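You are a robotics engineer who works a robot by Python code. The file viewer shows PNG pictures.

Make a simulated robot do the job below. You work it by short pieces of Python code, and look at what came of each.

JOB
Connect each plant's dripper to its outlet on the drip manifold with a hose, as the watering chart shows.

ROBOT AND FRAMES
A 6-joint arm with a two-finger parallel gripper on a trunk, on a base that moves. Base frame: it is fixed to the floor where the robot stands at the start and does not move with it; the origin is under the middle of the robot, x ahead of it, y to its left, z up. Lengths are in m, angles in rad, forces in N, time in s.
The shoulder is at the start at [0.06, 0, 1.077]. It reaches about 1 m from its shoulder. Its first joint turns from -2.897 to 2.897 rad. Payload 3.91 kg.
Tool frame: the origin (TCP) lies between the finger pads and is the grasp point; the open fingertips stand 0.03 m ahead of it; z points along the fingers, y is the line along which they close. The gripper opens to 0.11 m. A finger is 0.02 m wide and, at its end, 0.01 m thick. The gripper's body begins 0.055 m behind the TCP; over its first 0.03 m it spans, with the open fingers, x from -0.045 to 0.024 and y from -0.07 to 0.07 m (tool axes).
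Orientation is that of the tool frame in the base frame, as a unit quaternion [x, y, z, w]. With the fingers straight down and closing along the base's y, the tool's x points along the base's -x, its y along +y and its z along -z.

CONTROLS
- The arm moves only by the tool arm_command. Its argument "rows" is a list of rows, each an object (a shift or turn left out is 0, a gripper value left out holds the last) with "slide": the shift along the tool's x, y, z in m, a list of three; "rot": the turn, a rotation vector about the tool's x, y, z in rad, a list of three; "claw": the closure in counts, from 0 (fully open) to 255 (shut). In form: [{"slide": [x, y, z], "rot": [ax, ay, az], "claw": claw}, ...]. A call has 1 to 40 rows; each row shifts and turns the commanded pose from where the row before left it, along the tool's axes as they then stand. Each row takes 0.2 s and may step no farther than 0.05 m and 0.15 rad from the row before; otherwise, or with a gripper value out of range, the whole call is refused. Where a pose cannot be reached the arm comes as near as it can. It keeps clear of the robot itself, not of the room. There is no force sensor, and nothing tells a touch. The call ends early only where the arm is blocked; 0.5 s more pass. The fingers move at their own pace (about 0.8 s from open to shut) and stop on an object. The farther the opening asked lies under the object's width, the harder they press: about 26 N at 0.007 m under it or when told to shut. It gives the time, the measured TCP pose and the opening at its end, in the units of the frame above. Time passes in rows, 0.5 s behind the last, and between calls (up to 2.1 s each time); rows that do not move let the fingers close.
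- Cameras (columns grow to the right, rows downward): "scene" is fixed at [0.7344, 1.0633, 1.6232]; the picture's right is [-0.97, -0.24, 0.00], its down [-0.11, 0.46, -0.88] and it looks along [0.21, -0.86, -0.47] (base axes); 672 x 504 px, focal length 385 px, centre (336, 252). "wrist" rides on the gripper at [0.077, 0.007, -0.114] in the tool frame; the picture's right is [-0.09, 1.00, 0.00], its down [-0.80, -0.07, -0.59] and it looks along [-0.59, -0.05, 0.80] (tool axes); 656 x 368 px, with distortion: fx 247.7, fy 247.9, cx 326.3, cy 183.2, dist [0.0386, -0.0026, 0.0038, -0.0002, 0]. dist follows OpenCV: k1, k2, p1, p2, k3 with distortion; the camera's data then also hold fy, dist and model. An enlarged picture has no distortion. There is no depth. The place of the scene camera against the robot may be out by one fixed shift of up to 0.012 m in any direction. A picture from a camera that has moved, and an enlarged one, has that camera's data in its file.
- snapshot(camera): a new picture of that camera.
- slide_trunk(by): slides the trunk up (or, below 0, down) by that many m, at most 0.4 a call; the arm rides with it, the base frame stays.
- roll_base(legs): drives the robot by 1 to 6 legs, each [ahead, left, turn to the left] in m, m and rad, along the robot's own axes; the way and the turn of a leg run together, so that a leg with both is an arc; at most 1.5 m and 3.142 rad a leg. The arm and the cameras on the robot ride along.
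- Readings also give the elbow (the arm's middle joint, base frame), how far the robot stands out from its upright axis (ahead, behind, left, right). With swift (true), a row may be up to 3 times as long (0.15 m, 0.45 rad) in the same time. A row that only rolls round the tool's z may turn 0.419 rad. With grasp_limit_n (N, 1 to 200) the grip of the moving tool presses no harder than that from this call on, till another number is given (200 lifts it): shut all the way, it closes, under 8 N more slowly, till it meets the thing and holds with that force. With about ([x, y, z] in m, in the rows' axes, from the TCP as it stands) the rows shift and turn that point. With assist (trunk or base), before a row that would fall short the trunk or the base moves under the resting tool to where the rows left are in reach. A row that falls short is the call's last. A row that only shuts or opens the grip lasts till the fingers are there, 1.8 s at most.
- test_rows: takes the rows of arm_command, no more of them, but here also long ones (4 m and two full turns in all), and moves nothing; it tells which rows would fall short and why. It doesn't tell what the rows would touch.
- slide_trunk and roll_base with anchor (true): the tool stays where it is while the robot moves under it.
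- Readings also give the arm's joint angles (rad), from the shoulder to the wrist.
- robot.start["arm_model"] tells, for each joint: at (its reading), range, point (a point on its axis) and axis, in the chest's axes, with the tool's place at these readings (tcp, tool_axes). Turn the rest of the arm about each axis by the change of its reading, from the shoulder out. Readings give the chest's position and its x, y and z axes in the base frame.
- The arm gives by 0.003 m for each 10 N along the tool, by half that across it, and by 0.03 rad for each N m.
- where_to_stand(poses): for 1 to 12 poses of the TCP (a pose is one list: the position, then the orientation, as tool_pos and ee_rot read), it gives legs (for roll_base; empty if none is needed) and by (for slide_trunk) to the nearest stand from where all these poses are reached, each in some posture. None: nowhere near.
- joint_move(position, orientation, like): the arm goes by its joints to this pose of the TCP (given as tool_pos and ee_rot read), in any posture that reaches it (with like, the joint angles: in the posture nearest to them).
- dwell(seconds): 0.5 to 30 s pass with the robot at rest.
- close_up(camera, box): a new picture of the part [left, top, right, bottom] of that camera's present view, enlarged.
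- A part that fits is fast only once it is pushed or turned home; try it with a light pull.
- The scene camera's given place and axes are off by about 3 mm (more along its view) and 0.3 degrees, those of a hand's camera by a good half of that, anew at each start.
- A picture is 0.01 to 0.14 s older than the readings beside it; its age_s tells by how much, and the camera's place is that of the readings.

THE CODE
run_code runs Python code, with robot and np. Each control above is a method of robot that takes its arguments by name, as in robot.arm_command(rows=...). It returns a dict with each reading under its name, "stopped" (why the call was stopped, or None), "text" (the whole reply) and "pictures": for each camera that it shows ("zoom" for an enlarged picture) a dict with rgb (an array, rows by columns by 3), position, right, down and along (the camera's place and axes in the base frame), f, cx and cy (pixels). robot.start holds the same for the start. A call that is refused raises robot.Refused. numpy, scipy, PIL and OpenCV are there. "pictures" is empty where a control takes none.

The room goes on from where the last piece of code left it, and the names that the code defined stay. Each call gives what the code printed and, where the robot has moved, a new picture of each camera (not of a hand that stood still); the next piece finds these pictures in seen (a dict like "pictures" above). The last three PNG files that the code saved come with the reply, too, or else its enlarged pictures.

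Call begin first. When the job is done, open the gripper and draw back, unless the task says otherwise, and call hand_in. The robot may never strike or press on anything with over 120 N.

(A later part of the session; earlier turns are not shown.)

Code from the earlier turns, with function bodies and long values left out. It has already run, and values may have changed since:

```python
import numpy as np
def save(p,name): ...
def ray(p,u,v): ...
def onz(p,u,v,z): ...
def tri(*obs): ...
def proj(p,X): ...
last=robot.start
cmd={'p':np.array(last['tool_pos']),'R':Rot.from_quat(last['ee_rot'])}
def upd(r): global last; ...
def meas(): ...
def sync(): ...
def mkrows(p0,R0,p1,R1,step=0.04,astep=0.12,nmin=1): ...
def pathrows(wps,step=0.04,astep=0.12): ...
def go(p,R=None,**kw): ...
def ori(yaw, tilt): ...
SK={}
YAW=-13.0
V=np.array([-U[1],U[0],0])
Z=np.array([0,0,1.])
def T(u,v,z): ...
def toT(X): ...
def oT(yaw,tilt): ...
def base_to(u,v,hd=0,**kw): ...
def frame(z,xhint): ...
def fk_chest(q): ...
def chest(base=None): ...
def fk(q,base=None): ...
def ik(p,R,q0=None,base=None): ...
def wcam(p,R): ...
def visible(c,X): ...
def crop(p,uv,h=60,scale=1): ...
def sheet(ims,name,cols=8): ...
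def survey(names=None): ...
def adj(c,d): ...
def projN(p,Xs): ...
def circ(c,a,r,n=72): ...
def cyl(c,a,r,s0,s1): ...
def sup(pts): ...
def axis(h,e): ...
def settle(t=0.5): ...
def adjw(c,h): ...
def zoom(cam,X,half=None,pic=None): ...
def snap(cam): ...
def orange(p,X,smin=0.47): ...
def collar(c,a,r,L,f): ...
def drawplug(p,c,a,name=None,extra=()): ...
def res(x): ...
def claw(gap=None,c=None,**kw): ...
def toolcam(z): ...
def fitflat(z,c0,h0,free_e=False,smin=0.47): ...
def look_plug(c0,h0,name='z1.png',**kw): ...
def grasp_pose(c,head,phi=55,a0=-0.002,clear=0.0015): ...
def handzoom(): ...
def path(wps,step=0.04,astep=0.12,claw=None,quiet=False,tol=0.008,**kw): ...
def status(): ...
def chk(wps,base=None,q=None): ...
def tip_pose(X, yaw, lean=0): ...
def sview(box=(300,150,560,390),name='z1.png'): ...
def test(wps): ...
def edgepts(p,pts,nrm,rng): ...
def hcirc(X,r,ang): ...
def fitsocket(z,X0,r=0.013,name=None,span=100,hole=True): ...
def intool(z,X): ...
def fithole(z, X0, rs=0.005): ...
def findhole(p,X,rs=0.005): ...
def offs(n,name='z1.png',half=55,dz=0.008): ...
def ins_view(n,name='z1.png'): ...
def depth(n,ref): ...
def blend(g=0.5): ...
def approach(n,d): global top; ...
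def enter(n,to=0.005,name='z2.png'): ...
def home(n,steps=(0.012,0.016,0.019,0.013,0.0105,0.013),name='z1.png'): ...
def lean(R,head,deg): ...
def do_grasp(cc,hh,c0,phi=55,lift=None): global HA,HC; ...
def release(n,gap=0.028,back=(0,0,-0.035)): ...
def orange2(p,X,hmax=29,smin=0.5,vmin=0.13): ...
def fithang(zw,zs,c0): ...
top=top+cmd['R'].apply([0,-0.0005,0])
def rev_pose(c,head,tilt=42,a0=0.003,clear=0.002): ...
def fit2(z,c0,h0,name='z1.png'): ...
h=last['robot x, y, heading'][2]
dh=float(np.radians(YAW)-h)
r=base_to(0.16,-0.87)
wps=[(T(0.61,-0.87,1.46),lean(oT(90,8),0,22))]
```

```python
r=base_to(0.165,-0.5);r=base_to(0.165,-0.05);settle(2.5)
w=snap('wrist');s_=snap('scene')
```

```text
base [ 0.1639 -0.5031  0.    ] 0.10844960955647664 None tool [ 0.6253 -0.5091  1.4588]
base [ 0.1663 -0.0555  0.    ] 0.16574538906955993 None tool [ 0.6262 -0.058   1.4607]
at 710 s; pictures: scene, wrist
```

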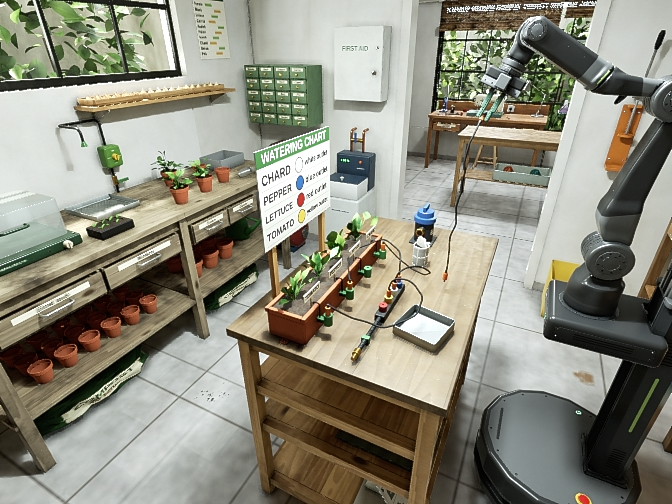

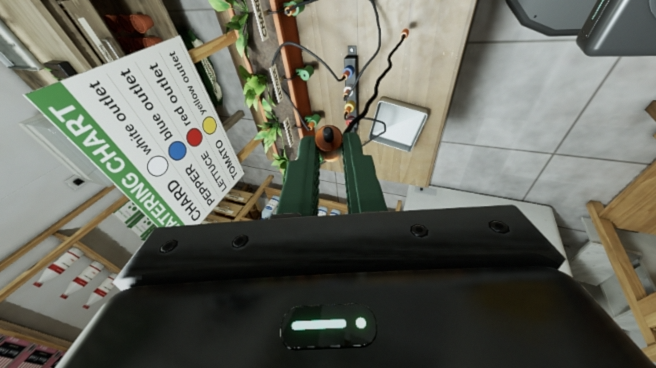

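```python
X,e=tri((w,405,33),(s_,445,276));print(toT(X),e)
gp,gR=rev_pose(T(0.62,-0.385,0.869),-90,clear=0.0035)
wps=[(T(0.61,0.0,1.44),lean(oT(90,8),0,20)),(T(0.615,-0.03,1.39),lean(oT(90,12),0,14)),(T(0.62,-0.14,1.345),lean(oT(90,22),0,8)),(T(0.62,-0.26,1.275),oT(90,33)),(T(0.62,-0.345,1.16),oT(90,42)),(T(0.62,-0.39,1.02),oT(90,42)),(gp+Z*0.02,gR)]
chk(wps)
if test(wps):
    path(wps[:4],step=0.015,astep=0.06);sview((330,100,620,380),'z1.png');blend()
    path(wps[4:],step=0.015,astep=0.06);sview((330,150,590,380),'z2.png');blend()
```

```text
[0.6643 0.0161 0.9184] [0.0008 0.0008]
[0.61 0.   1.44] q [-0.29  0.04  0.    1.04  0.04  1.69 -1.29] err 0.0000 margin 0.32 dq 0.19
[ 0.615 -0.03   1.39 ] q [-0.13  0.07  0.    1.12  0.17  1.68 -1.42] err 0.0000 margin 0.33 dq 0.15
[ 0.62  -0.14   1.345] q [ 0.27  0.19  0.    1.1   0.42  1.8  -1.76] err 0.0000 margin 0.21 dq 0.40
[ 0.62  -0.26   1.275] q [ 0.57  0.44  0.    1.02  0.52  1.97 -2.  ] err 0.0000 margin 0.04 dq 0.17
[ 0.62  -0.345  1.16 ] q [ 0.73  0.68  0.    1.01  0.56  1.93 -2.23] err 0.0000 margin 0.07 dq 0.14
[ 0.62 -0.39  1.02] q [ 0.78  0.91  0.    1.04  0.5   1.74 -2.41] err 0.0000 margin 0.18 dq 0.12
[ 0.62  -0.401  0.913] q [ 0.8   1.08  0.    1.04  0.49  1.59 -2.5 ] err 0.0000 margin 0.42 dq 0.17
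12 every row is in reach
t 716.6 pos [ 0.6196 -0.2584  1.2741] err [-0.3828  1.5597 -0.9   ] aerr [ 0.0038 -0.0022  0.0032] gap 0.0148 q [0.567, 0.429, 0.0, 1.028, 0.524, 1.967, -2.004]
t 723.4 pos [ 0.6188 -0.4008  0.9129] err [-1.1865 -0.1265 -0.5857] aerr [0.0007 0.002  0.    ] gap 0.0148 q [0.796, 1.077, 0.0, 1.049, 0.487, 1.585, -2.503]
at 723 s; pictures: scene, wrist, z1.png, z2.png
```

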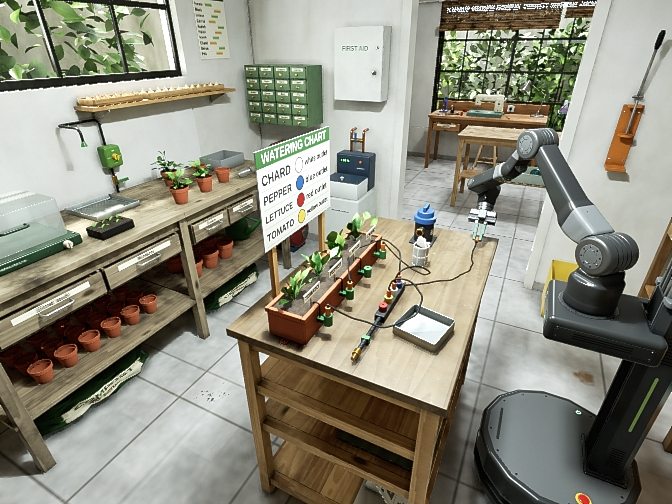

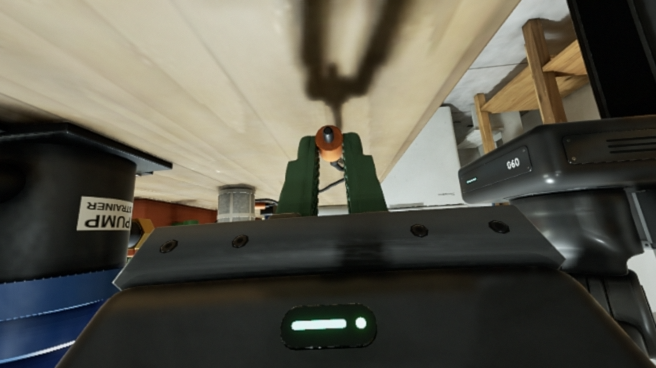

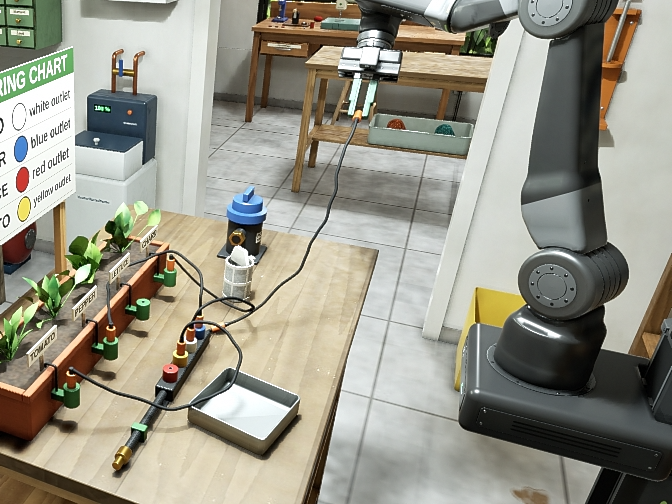

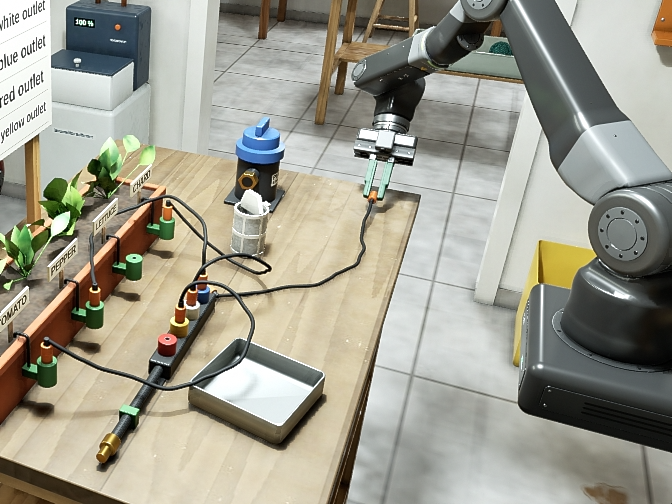

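```python
go(gp,gR,step=0.005);settle()
claw(0.041);go(gp+Z*0.07-V*0.01,step=0.015,quiet=True)
c0=T(0.62,-0.385,0.868);h0=-90
g2,R2=grasp_pose(c0,h0)
wps=[(g2+Z*0.09,oT(90,-10)),(g2+Z*0.07,R2),(g2+Z*0.03,R2)]
chk(wps)
if test(wps):
    path(wps,step=0.02,astep=0.1);settle();blend(0.7)
    cc,hh,ct,at=look_plug(c0,h0,free_e=True)
    sview((360,220,500,330),name='z2.png')
```

```text
t 724.6 pos [ 0.6201 -0.4007  0.8926] err [ 0.1252 -0.0289 -0.8857] aerr [0.0022 0.0032 0.0006] gap 0.0148 q [0.796, 1.112, 0.0, 1.04, 0.487, 1.56, -2.515]
gap 0.041 None
[ 0.62  -0.364  0.977] q [ 0.48  0.67  0.    1.62 -0.22  0.78 -1.89] err 0.0000 margin 0.56 dq 0.28
[ 0.62  -0.364  0.957] q [ 0.36  0.82  0.    1.97 -1.66  0.88 -0.44] err 0.0000 margin 0.68 dq 0.58
[ 0.62  -0.364  0.917] q [ 0.37  0.91  0.    1.96 -1.75  0.89 -0.32] err 0.0000 margin 0.69 dq 0.12
7 every row is in reach
t 731.9 pos [ 0.6209 -0.3637  0.9149] err [ 0.9387  0.4193 -1.9988] aerr [-0.     -0.0018 -0.0005] gap 0.041 q [0.374, 0.916, 0.0, 1.962, -1.751, 0.888, -0.314]
plug [ 0.6184 -0.3859  0.8683] head -84.2 el 0.8 rms 0.59 | by cmd [ 0.6183 -0.3865  0.869 ] -84.2 | tool [-25.0644   2.4188  45.2767] [ 0.5828 -0.1     0.8066]
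at 732 s; pictures: scene, wrist, z1.png, z2.png
```

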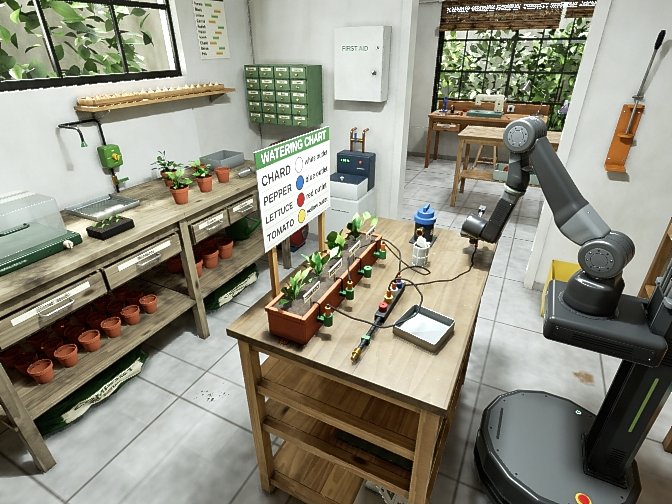

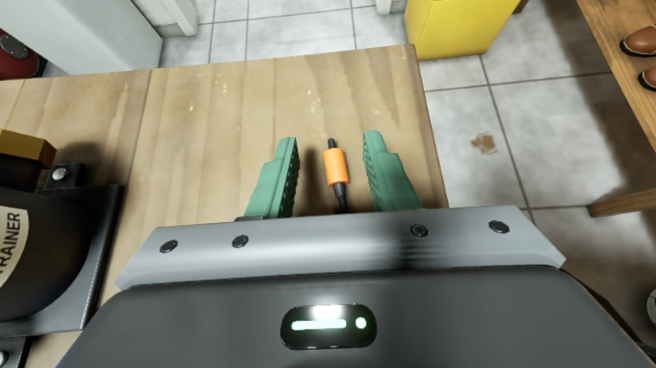

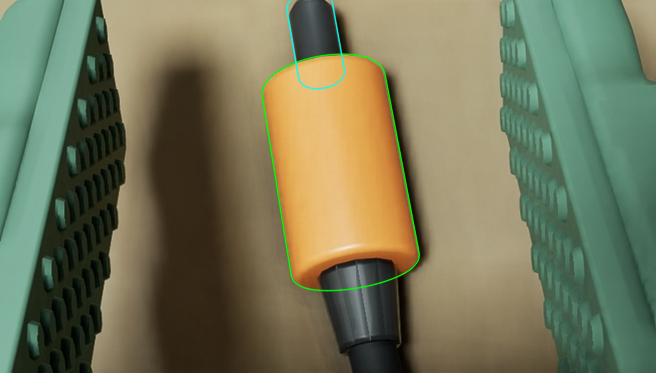

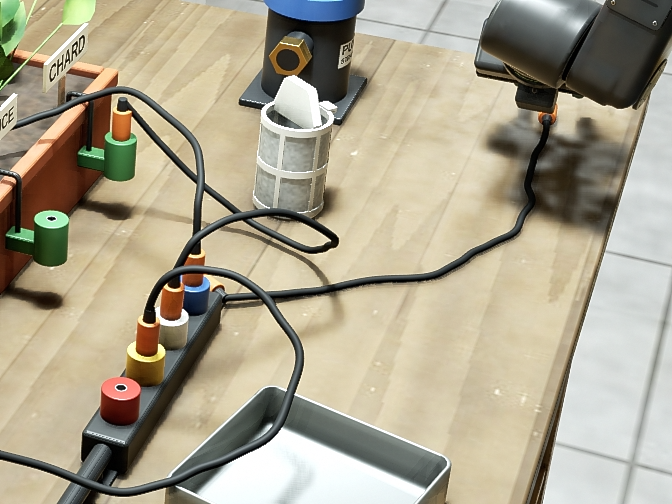

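```python
gp,gR=grasp_pose(cc,hh);go(gp+Z*0.02,gR,step=0.007,quiet=True);settle()
c0=cc.copy();cc,hh,ct,at=look_plug(c0,hh,free_e=True)
do_grasp(cc,hh,c0,lift=Z*0.03)
wps=[(T(0.60,-0.46,0.94),None),(T(0.585,-0.57,0.96),None)]
chk(wps)
if test(wps): path(wps,step=0.012);sview((360,190,540,330),name='z3.png')
```

```text
plug [ 0.6183 -0.3863  0.8689] head -84.4 el 1.3 rms 0.76 | by cmd [ 0.6192 -0.3871  0.8674] -84.1 | tool [-20.8155  -0.8378  40.859 ] [ 0.5939 -0.0022  0.8046]
plug [ 0.6183 -0.3863  0.8688] head -84.4 el 0.6 rms 1.03 | by cmd [ 0.6186 -0.3869  0.8673] -84.5 | tool [-4.1806  0.5429 28.0802] [0.5853 0.0062 0.8109]
axis above corner 0.0058681675500569215
plug [ 0.6183 -0.3863  0.8687] head -84.3 el 1.1 rms 0.98 | by cmd [ 0.6186 -0.3867  0.8665] -84.5 | tool [-4.452   0.1094 27.9981] [0.592  0.0061 0.806 ]
axis above corner 0.00569286711014508
gap 0.0218 None
gap 0.0145 None
[-0.0045  0.      0.028 ] 35.0469127610233
t 740.1 pos [ 0.6161 -0.3655  0.9188] err [-0.5     0.9695  2.6192] aerr [-0.0034  0.0014  0.0039] gap 0.0144 q [0.431, 0.897, 0.0, 2.012, -1.943, 0.862, -0.264]
[ 0.6  -0.46  0.94] q [ 0.67  0.87  0.    1.92 -2.09  0.75 -0.38] err 0.0000 margin 0.73 dq 0.24
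[ 0.585 -0.57   0.96 ] q [ 0.87  0.89  0.    1.73 -2.15  0.58 -0.54] err 0.0000 margin 0.72 dq 0.20
3 every row is in reach
t 744.9 pos [ 0.585  -0.5704  0.9601] err [ 0.0106 -0.4211  0.1   ] aerr [-0.0001  0.0031  0.0013] gap 0.0144 q [0.869, 0.885, 0.0, 1.73, -2.138, 0.585, -0.546]
at 745 s; pictures: scene, wrist, z1.png, z2.png, z3.png
```

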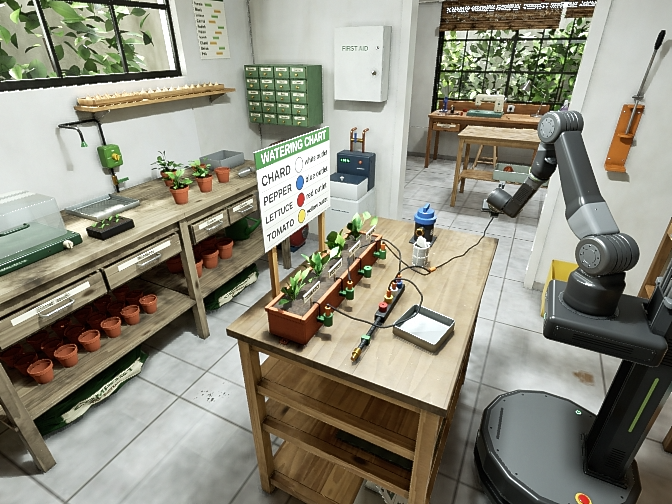

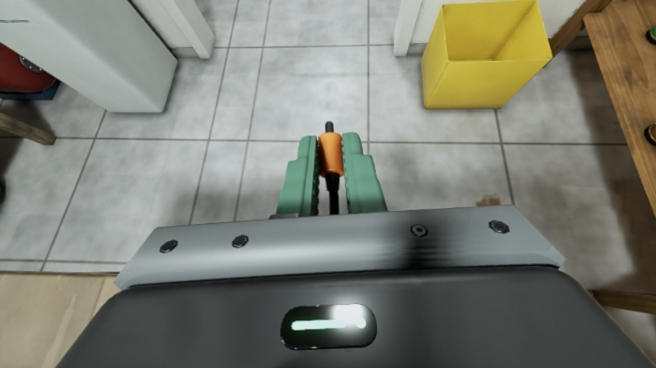

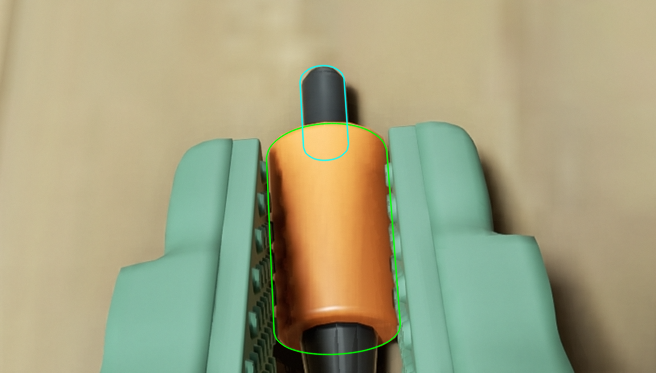

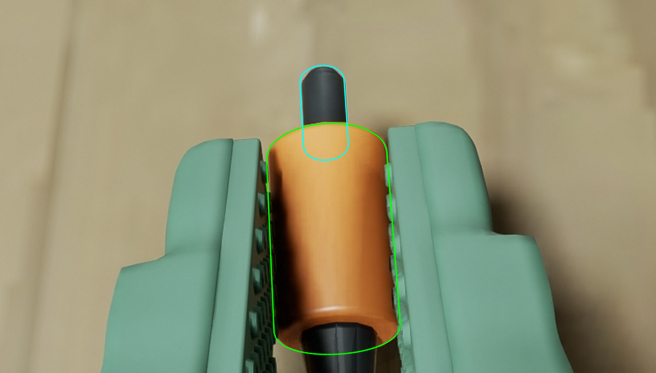

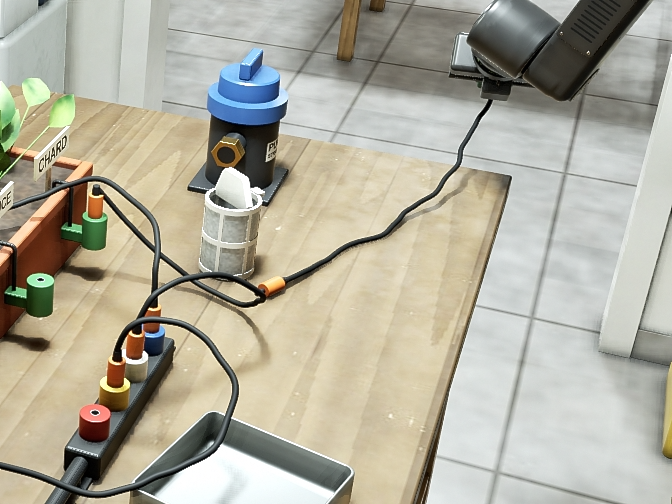

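```python
blend(0.6)
wps=[(T(0.56,-0.56,1.12),oT(92,-35)),(T(0.57,-0.45,1.28),oT(90,-3)),(T(0.58,-0.36,1.39),lean(oT(85,8),-45,15))]
wps2=[(T(0.565,-0.3,1.385),oT(20,20)),(T(0.57,-0.27,1.38),oT(-40,22)),(T(0.60,-0.22,1.37),oT(-90,22)),(T(0.62,-0.16,1.36),oT(-130,15))]
chk(wps+wps2)
if test(wps+wps2):
    path(wps,step=0.015,astep=0.07);settle(1);sview((330,80,620,380),'z1.png');blend()
    path(wps2,step=0.015,astep=0.06);settle(1);sview((330,80,620,380),'z2.png');blend()
```

```text
[ 0.56 -0.56  1.12] q [ 0.77  0.57  0.    1.48 -0.64  0.73 -1.96] err 0.0000 margin 0.96 dq 0.76
[ 0.57 -0.45  1.28] q [ 0.72  0.46  0.    0.97 -0.04  1.67 -2.29] err 0.0000 margin 0.34 dq 0.32
[ 0.58 -0.36  1.39] q [ 0.61  0.28  0.    0.9   0.07  1.78 -2.08] err 0.0000 margin 0.23 dq 0.11
[ 0.565 -0.3    1.385] q [ 0.61  0.15  0.    1.04  0.29  1.74 -0.88] err 0.0000 margin 0.21 dq 0.24
[ 0.57 -0.27  1.38] q [ 0.33  0.03  0.    1.25 -0.14  1.5   0.36] err 0.0000 margin 0.35 dq 0.26
[ 0.6  -0.22  1.37] q [ 0.07  0.16  0.    1.19 -0.39  1.74  1.43] err 0.0000 margin 0.26 dq 0.29
[ 0.62 -0.16  1.36] q [-0.    0.28  0.    1.04 -0.22  1.98  2.2 ] err 0.0000 margin 0.02 dq 0.26
19 every row is in reach
t 752.4 pos [ 0.5795 -0.3591  1.3906] err [-0.4583  0.8639  0.6   ] aerr [ 0.0037 -0.0005 -0.0034] gap 0.0144 q [0.609, 0.286, 0.0, 0.887, 0.08, 1.782, -2.075]
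t 770.6 pos [ 0.6203 -0.1597  1.3589] err [ 0.3124  0.3481 -1.1   ] aerr [0.0049 0.0024 0.0047] gap 0.0144 q [0.005, 0.279, 0.0, 1.042, -0.216, 1.983, 2.19]
at 773 s; pictures: scene, wrist, z1.png, z2.png
```

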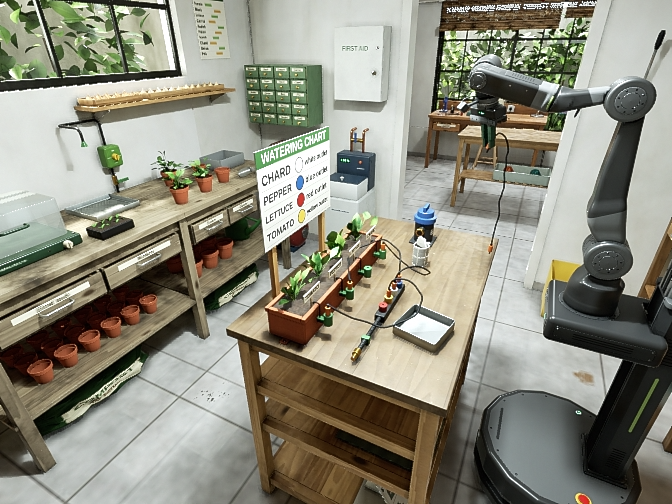

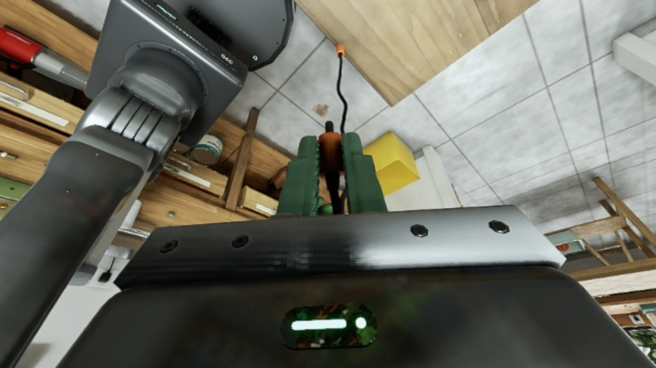

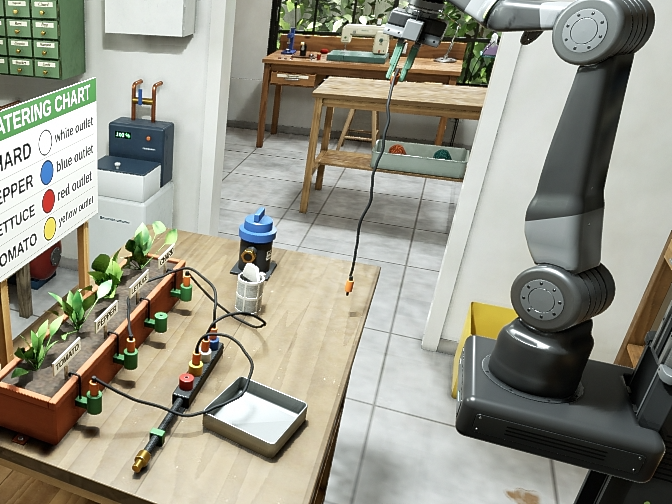

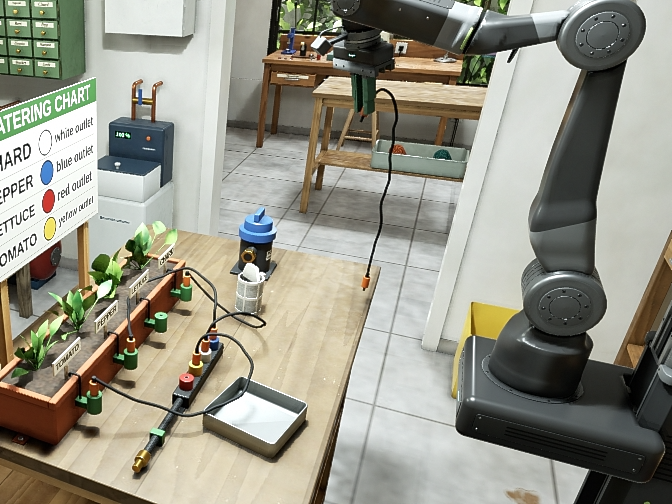

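```python
r=base_to(0.115,0.25);settle(2)
wps=[(T(0.58,0.15,1.24),oT(-130,22)),(T(0.62,0.17,1.17),oT(-128,30)),(T(0.71,0.215,1.10),oT(-124,35)),tip_pose(SK['red']+Z*0.085,-120)]
chk(wps+[tip_pose(SK['red']-Z*0.015,-118)])
if test(wps):
    path(wps[:2],step=0.012,astep=0.05);settle(1);sview((330,150,590,400),'z1.png');blend()
```

```text
base [0.1155 0.2543 0.    ] 0.45222428663497105 None tool [0.5693 0.1503 1.3603]
[0.58 0.15 1.24] q [-0.03  0.35  0.    1.33 -0.29  1.73  2.3 ] err 0.0000 margin 0.15 dq 0.16
[0.62 0.17 1.17] q [-0.11  0.51  0.    1.34 -0.37  1.66  2.38] err 0.0000 margin 0.35 dq 0.17
[0.71  0.215 1.1  ] q [-0.19  0.79  0.    1.13 -0.42  1.67  2.41] err 0.0000 margin 0.34 dq 0.14
[0.811 0.275 1.04 ] q [-0.25  1.1   0.    0.72 -0.43  1.77  2.36] err 0.0000 margin 0.24 dq 0.23
[0.81  0.275 0.94 ] q [-0.26  1.2   0.    0.8  -0.43  1.58  2.41] err 0.0000 margin 0.42 dq 0.18
7 every row is in reach
t 784.7 pos [0.6199 0.1701 1.1704] err [-0.0783  0.112   0.4   ] aerr [ 0.0055 -0.0065  0.0007] gap 0.0144 q [-0.105, 0.508, 0.0, 1.351, -0.361, 1.655, 2.382]
at 786 s; pictures: scene, wrist, z1.png
```

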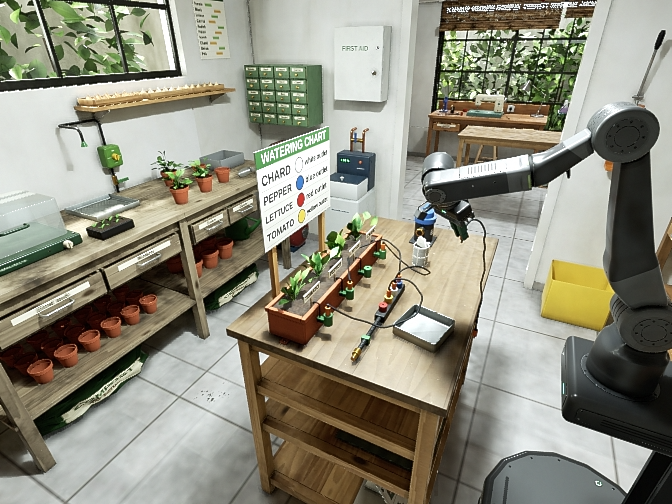

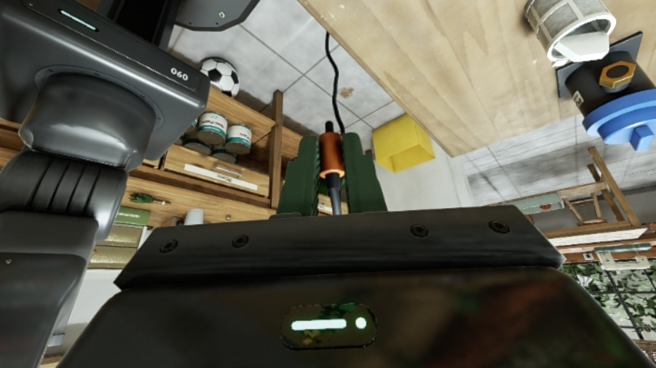

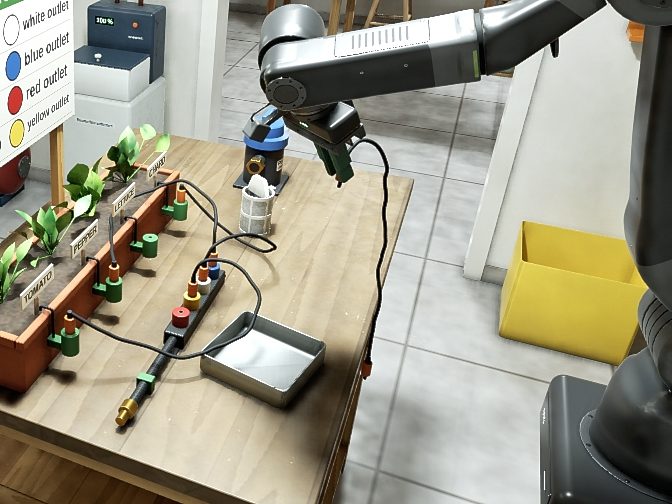

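```python
path(wps[2:],step=0.012,astep=0.05);sview((330,190,530,380),'z3.png');blend()
path([tip_pose(SK['red']+Z*0.035,-118)],step=0.01,astep=0.05);settle();blend();sview((330,210,520,380),'z2.png')
d=offs('red',half=66,dz=0.018)
```

```text
t 791.8 pos [0.8093 0.2744 1.0393] err [-1.6879 -0.7696 -0.4705] aerr [ 0.0002  0.0043 -0.0011] gap 0.0144 q [-0.253, 1.087, 0.0, 0.737, -0.429, 1.759, 2.365]
t 794.4 pos [0.8108 0.2757 0.9882] err [ 0.3457  0.2534 -1.5705] aerr [-0.0017  0.0039  0.0011] gap 0.0144 q [-0.257, 1.134, 0.0, 0.789, -0.435, 1.656, 2.379]
hole - tip (mm) [ -0.1468   0.5191 -34.6277] fit 0.27 vs map [-0.7824  1.3206  0.021 ]
at 795 s; pictures: scene, wrist, z3.png, z2.png, z1.png
```

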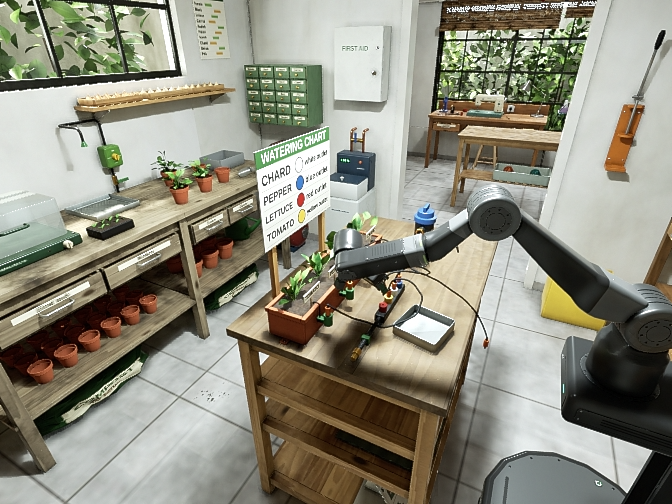

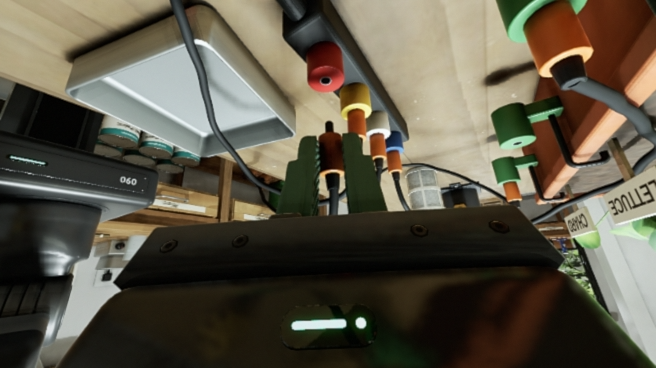

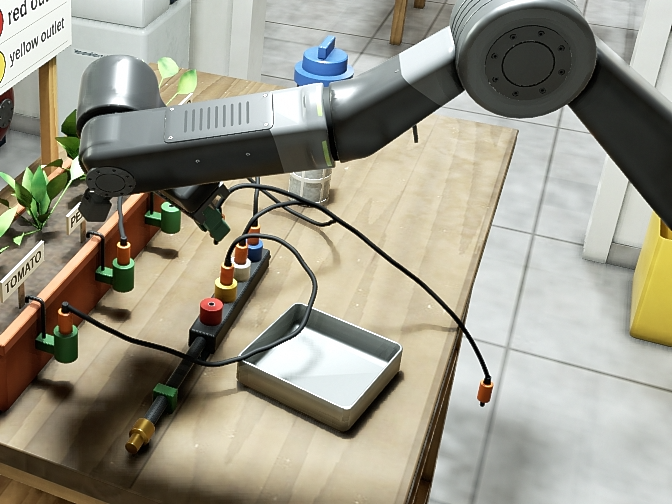

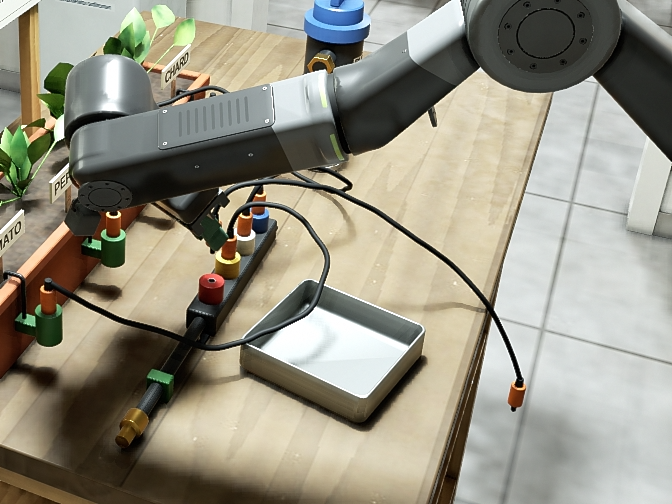

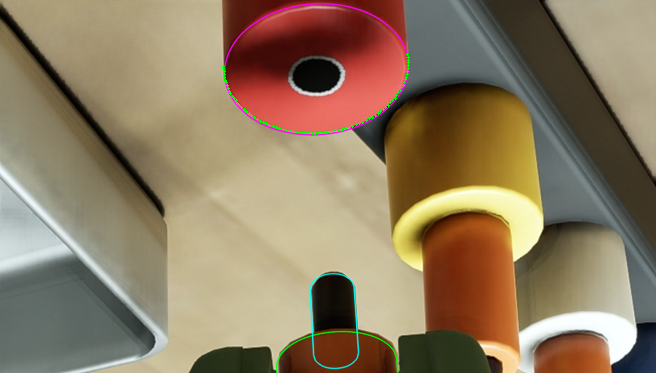

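```python
d=approach('red',d)
if np.linalg.norm(d[:2])<0.002:
    go(top+Z*0.003,step=0.003,quiet=True)
    home('red',steps=(0.0,0.002,0.004),name='z2.png');save(zoom('scene',SK['red']+Z*0.03),'z3.png')
```

```text
hole - tip (mm) [-0.3854 -1.1985 -9.4488] fit 0.29 vs map [-0.1691 -0.5376  0.3163]
0.0 lag mm -1.5
0.002 lag mm 1.7
0.004 lag mm 2.0
at 803 s; pictures: scene, wrist, z1.png, z2.png, z3.png
```

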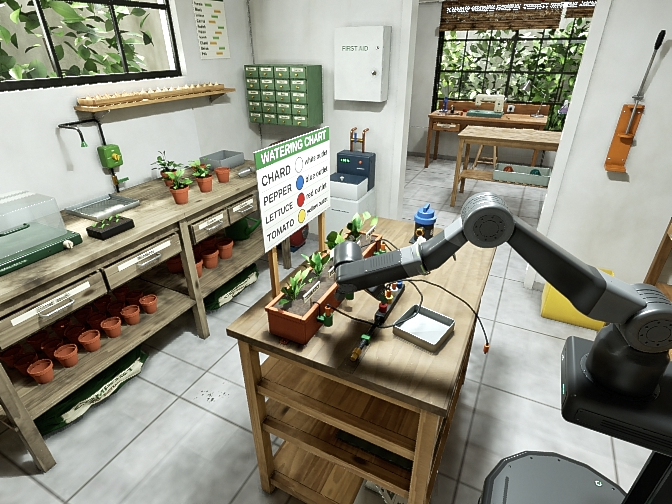

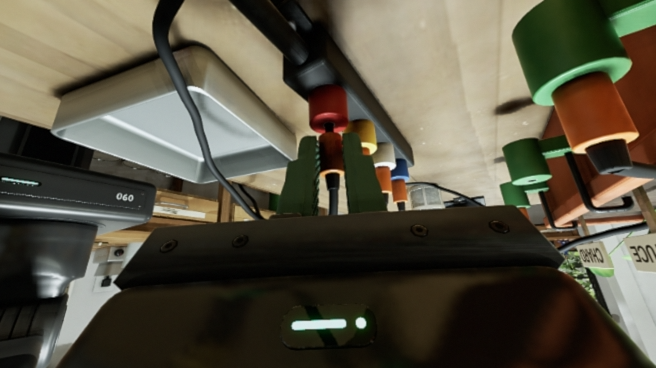

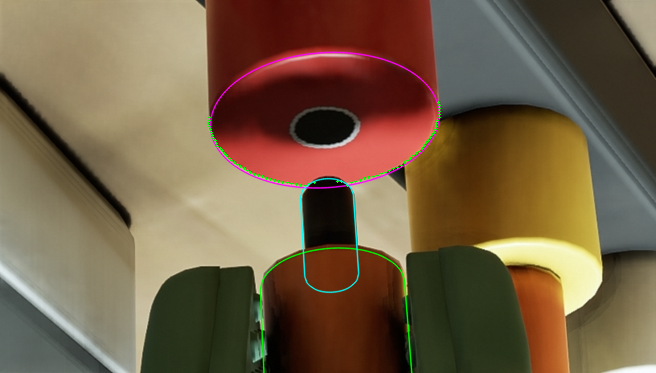

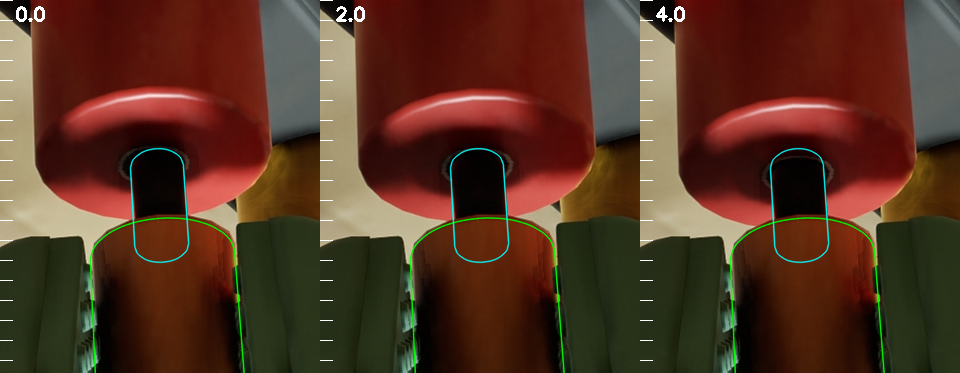

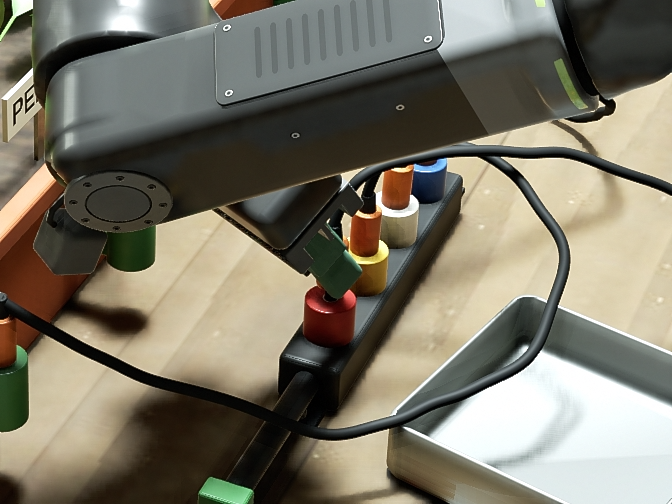

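```python
top=top-axis(-118,0)*0.0008
home('red',steps=(0.003,0.005,0.007))
```

```text
0.003 lag mm 1.0
0.005 lag mm 1.3
0.007 lag mm 0.4
at 807 s; pictures: scene, wrist, z1.png
```

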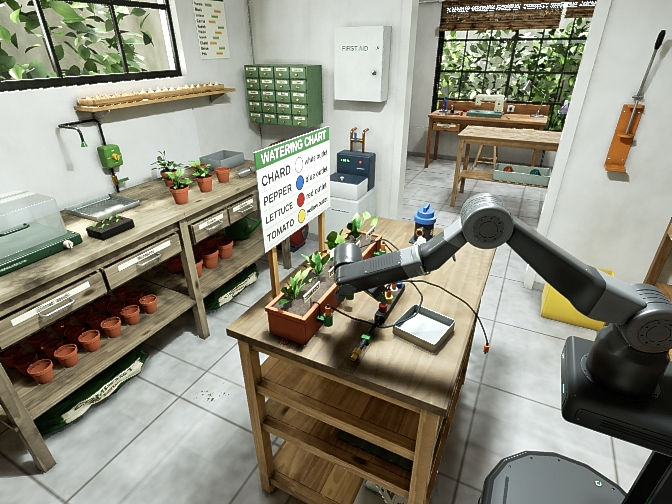

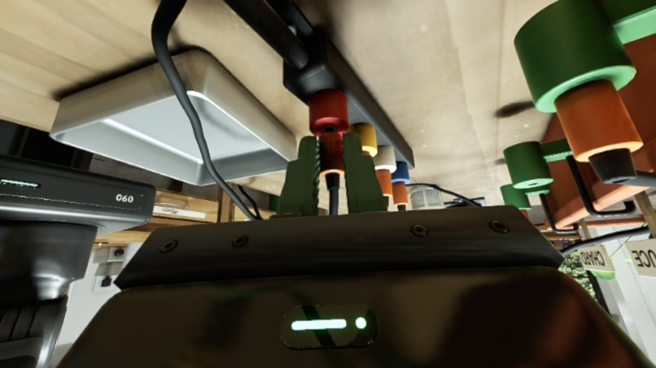

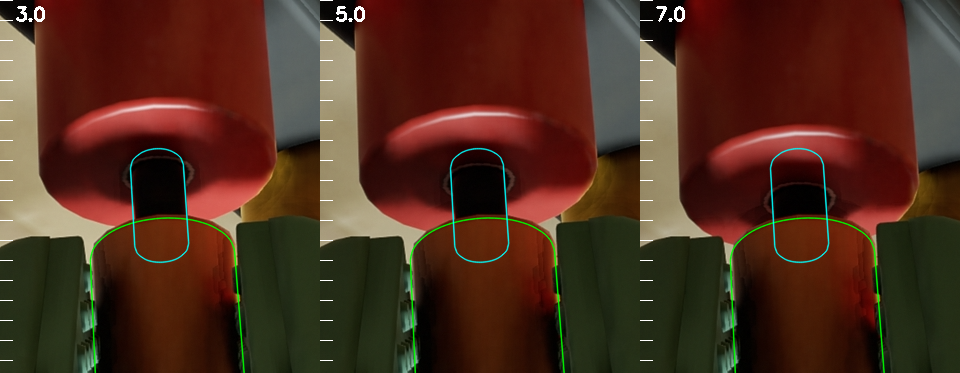

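```python
top=top-Z*0.0007
home('red');save(zoom('scene',SK['red']+Z*0.03),'z2.png')
```

```text
0.012 lag mm 3.1
0.016 lag mm 3.5
0.019 lag mm 6.4
0.013 lag mm 0.6
0.0105 lag mm -1.9
0.013 lag mm 0.6
at 816 s; pictures: scene, wrist, z1.png, z2.png
```

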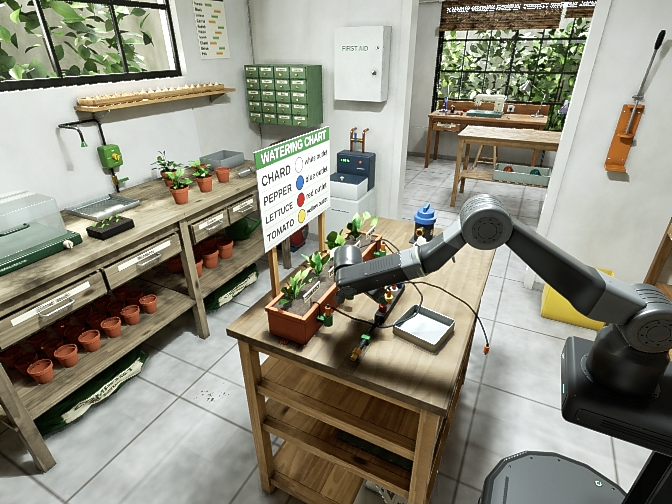

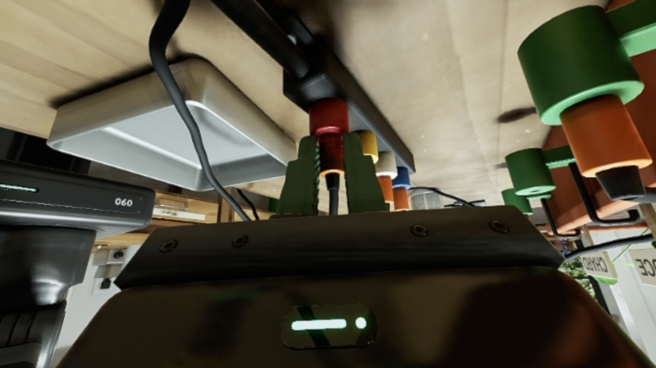

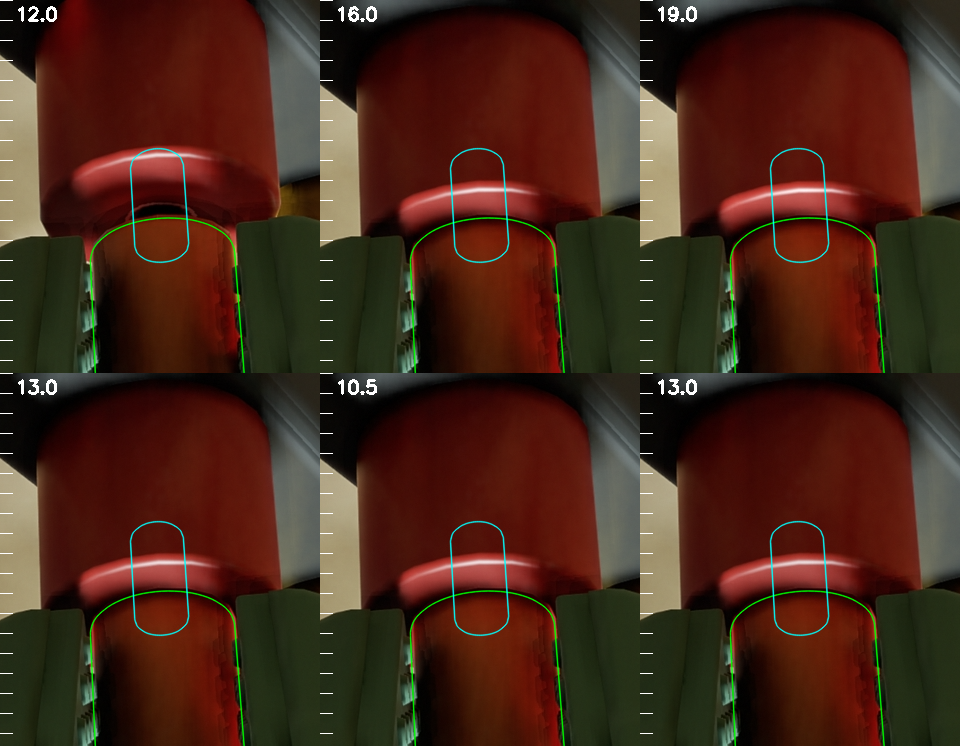

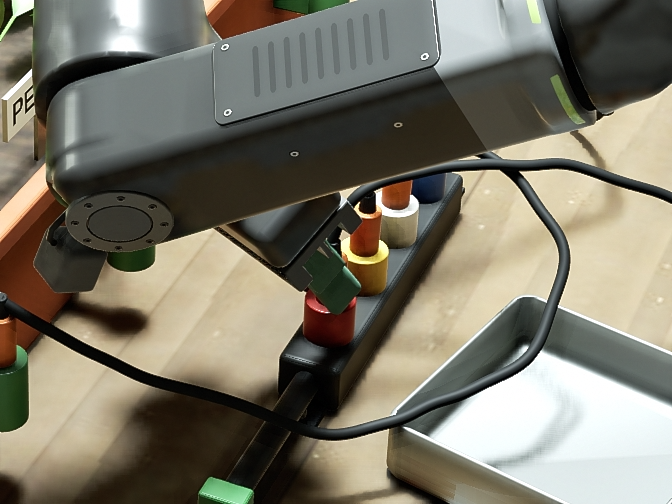

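```python
release('red')
wps=[(cmd['p']+T(0.0,0.01,0.12),None),(T(0.68,0.2,1.22),oT(-40,10)),(T(0.54,0.1,1.17),oT(-20,-10))]
if test(wps): path(wps,step=0.03);settle(1);blend(0.7);sview((330,210,520,380),name='z1.png')
w=snap('wrist');s_=snap('scene')
```

```text
gap 0.0283 None
9 every row is in reach
t 825.7 pos [0.5382 0.0999 1.1685] err [-1.7857 -0.0668 -1.5   ] aerr [-0.0029 -0.0044 -0.0002] gap 0.0283 q [0.251, 0.316, 0.0, 1.478, 0.016, 1.517, 0.096]
at 827 s; pictures: scene, wrist, z3.png, z1.png
```

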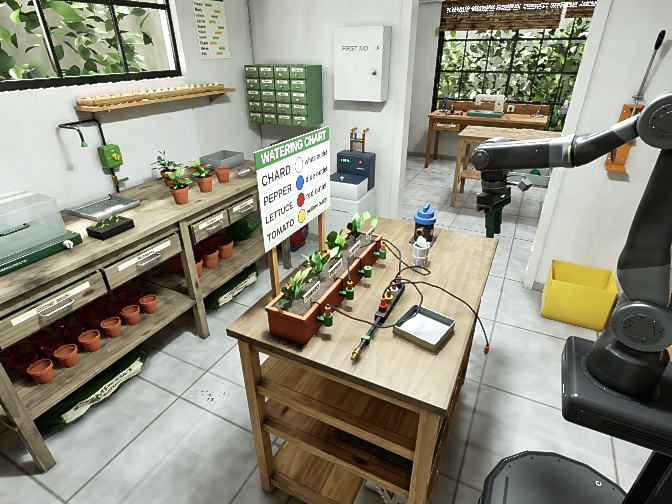

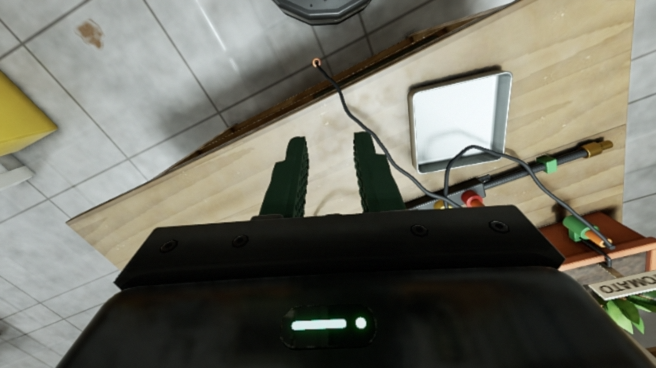

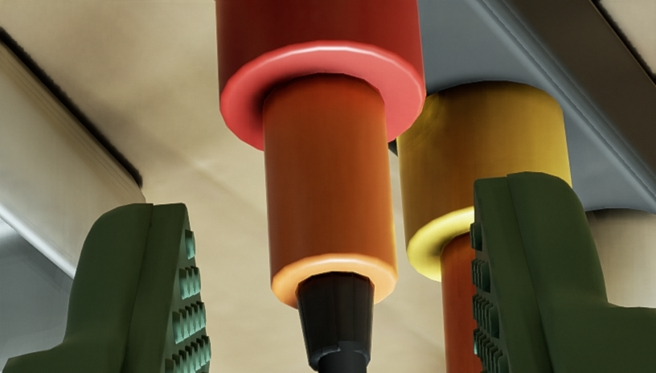

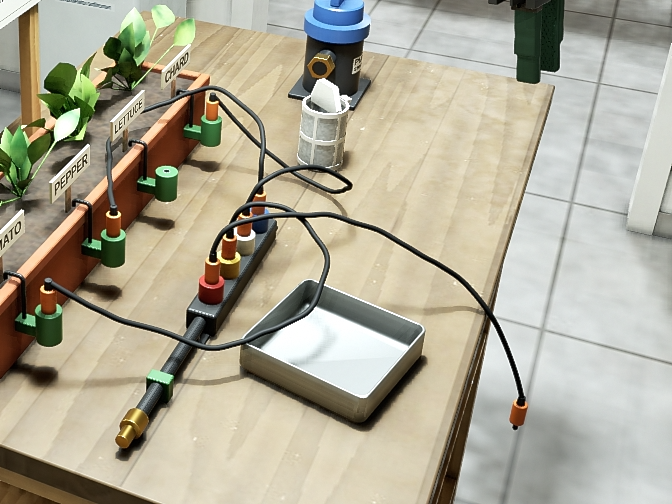

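```python
X,e=tri((w,316,63),(s_,486.5,350));print(toT(X),e);DP=X
HC=np.array([0.0,0,0.0265]);HA=np.array([np.sin(np.radians(35)),0,np.cos(np.radians(35))])
r=base_to(0.10,0.33)
for yw in (-10,-20):
    Rg=oT(yw,35);pg=DP-Rg.apply(HC);fw=axis(yw,0)
    p0,R0=cmd['p'].copy(),cmd['R'];cmd['p']=pg-fw*0.05+Z*0.19;cmd['R']=Rg
    q0,_=ik(cmd['p'],Rg,base=(0.10,0.33,0,0.777));print(yw,q0)
    chk([(pg-fw*0.05+Z*0.015,Rg),(pg,Rg),(pg+Z*0.05,Rg)],base=(0.10,0.33,0,0.777),q=q0)
    cmd['p'],cmd['R']=p0,R0
```

```text
[0.4837 0.09   0.716 ] [0.0009 0.0009]
base [0.0975 0.3353 0.    ] -0.12073350849585296 None tool [0.5242 0.1757 1.1683]
-10 [ 0.7189 -0.1373  0.      1.7851  0.3635  0.9857 -0.668 ]
[0.42  0.101 0.753] q [ 0.77  0.15  0.    2.06  0.71  0.51 -1.15] err 0.0000 margin 0.59 dq 0.32
[0.469 0.093 0.738] q [ 0.67  0.27  0.    1.99  0.71  0.43 -1.08] err 0.0000 margin 0.66 dq 0.12
[0.469 0.093 0.788] q [ 0.64  0.15  0.    1.95  0.53  0.54 -0.86] err 0.0000 margin 0.70 dq 0.23
-20 [ 0.5788 -0.1855  0.      1.8516  0.1688  0.8842 -0.2975]
[0.422 0.112 0.753] q [ 0.61  0.11  0.    2.15  0.47  0.32 -0.67] err 0.0000 margin 0.51 dq 0.28
[0.469 0.095 0.738] q [ 0.56  0.25  0.    2.05  0.48  0.26 -0.64] err 0.0000 margin 0.60 dq 0.14
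[0.469 0.095 0.788] q [ 0.54  0.13  0.    2.02  0.28  0.4  -0.42] err 0.0000 margin 0.63 dq 0.21
at 828 s; pictures: scene, wrist
```

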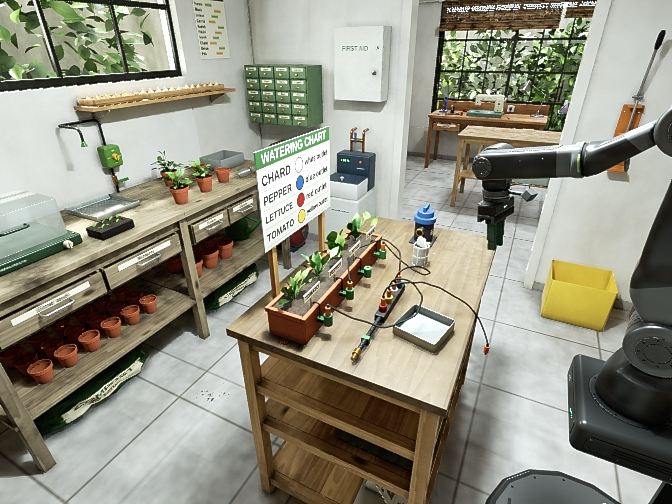

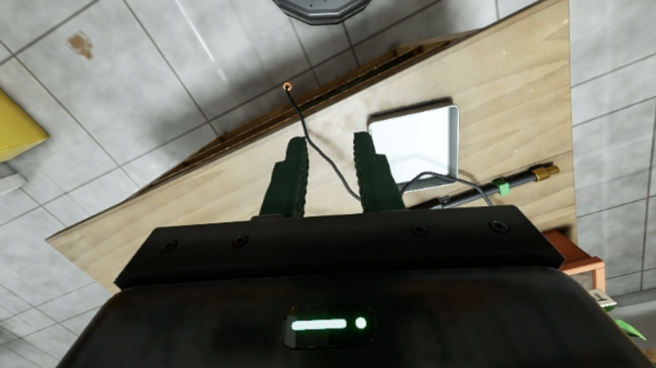

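```python
Rg=oT(-10,35);fw=axis(-10,0);pg=DP-Rg.apply(HC)
wps=[(pg-fw*0.05+Z*0.42,Rg)]
if test(wps):
    path(wps,claw=130)
    r=upd(robot.slide_trunk(by=-0.3));sync();print(r['stopped'],toT(cmd['p']),r['chest position'])
    wps=[(pg-fw*0.055+Z*0.05,Rg),(pg-fw*0.05+Z*0.015,Rg)]
    if test(wps):
        path(wps,step=0.02);settle();blend(0.6)
        zw=zoom('wrist',DP);zs=zoom('scene',DP)
        c,ct,at=fithang(zw,zs,DP)
```

```text
3 every row is in reach
t 830.8 pos [0.42   0.1029 1.1591] err [0.5107 1.6167 1.4357] aerr [ 0.0004 -0.0005  0.0048] gap 0.0535 q [0.73, -0.063, 0.0, 1.92, 0.435, 0.796, -0.784]
None [0.421  0.1042 0.8596] [0.1717, 0.3004, 0.7773]
2 every row is in reach
t 836.9 pos [0.4183 0.1014 0.7497] err [-1.1906  0.095  -2.9643] aerr [-0.0003  0.003  -0.0045] gap 0.0535 q [0.78, 0.157, 0.0, 2.059, 0.717, 0.513, -1.159]
[0.4488 0.1015 0.7342] [-0.0257  0.0029 -0.9997] scene shift [34.5933 -2.452  -1.573 ] rms 26.50110618512589 tool [-14.7756   6.021   31.5734] [ 0.5938 -0.0009  0.8048] 36.42206530879162
at 837 s; pictures: scene, wrist, z1.png, z2.png
```

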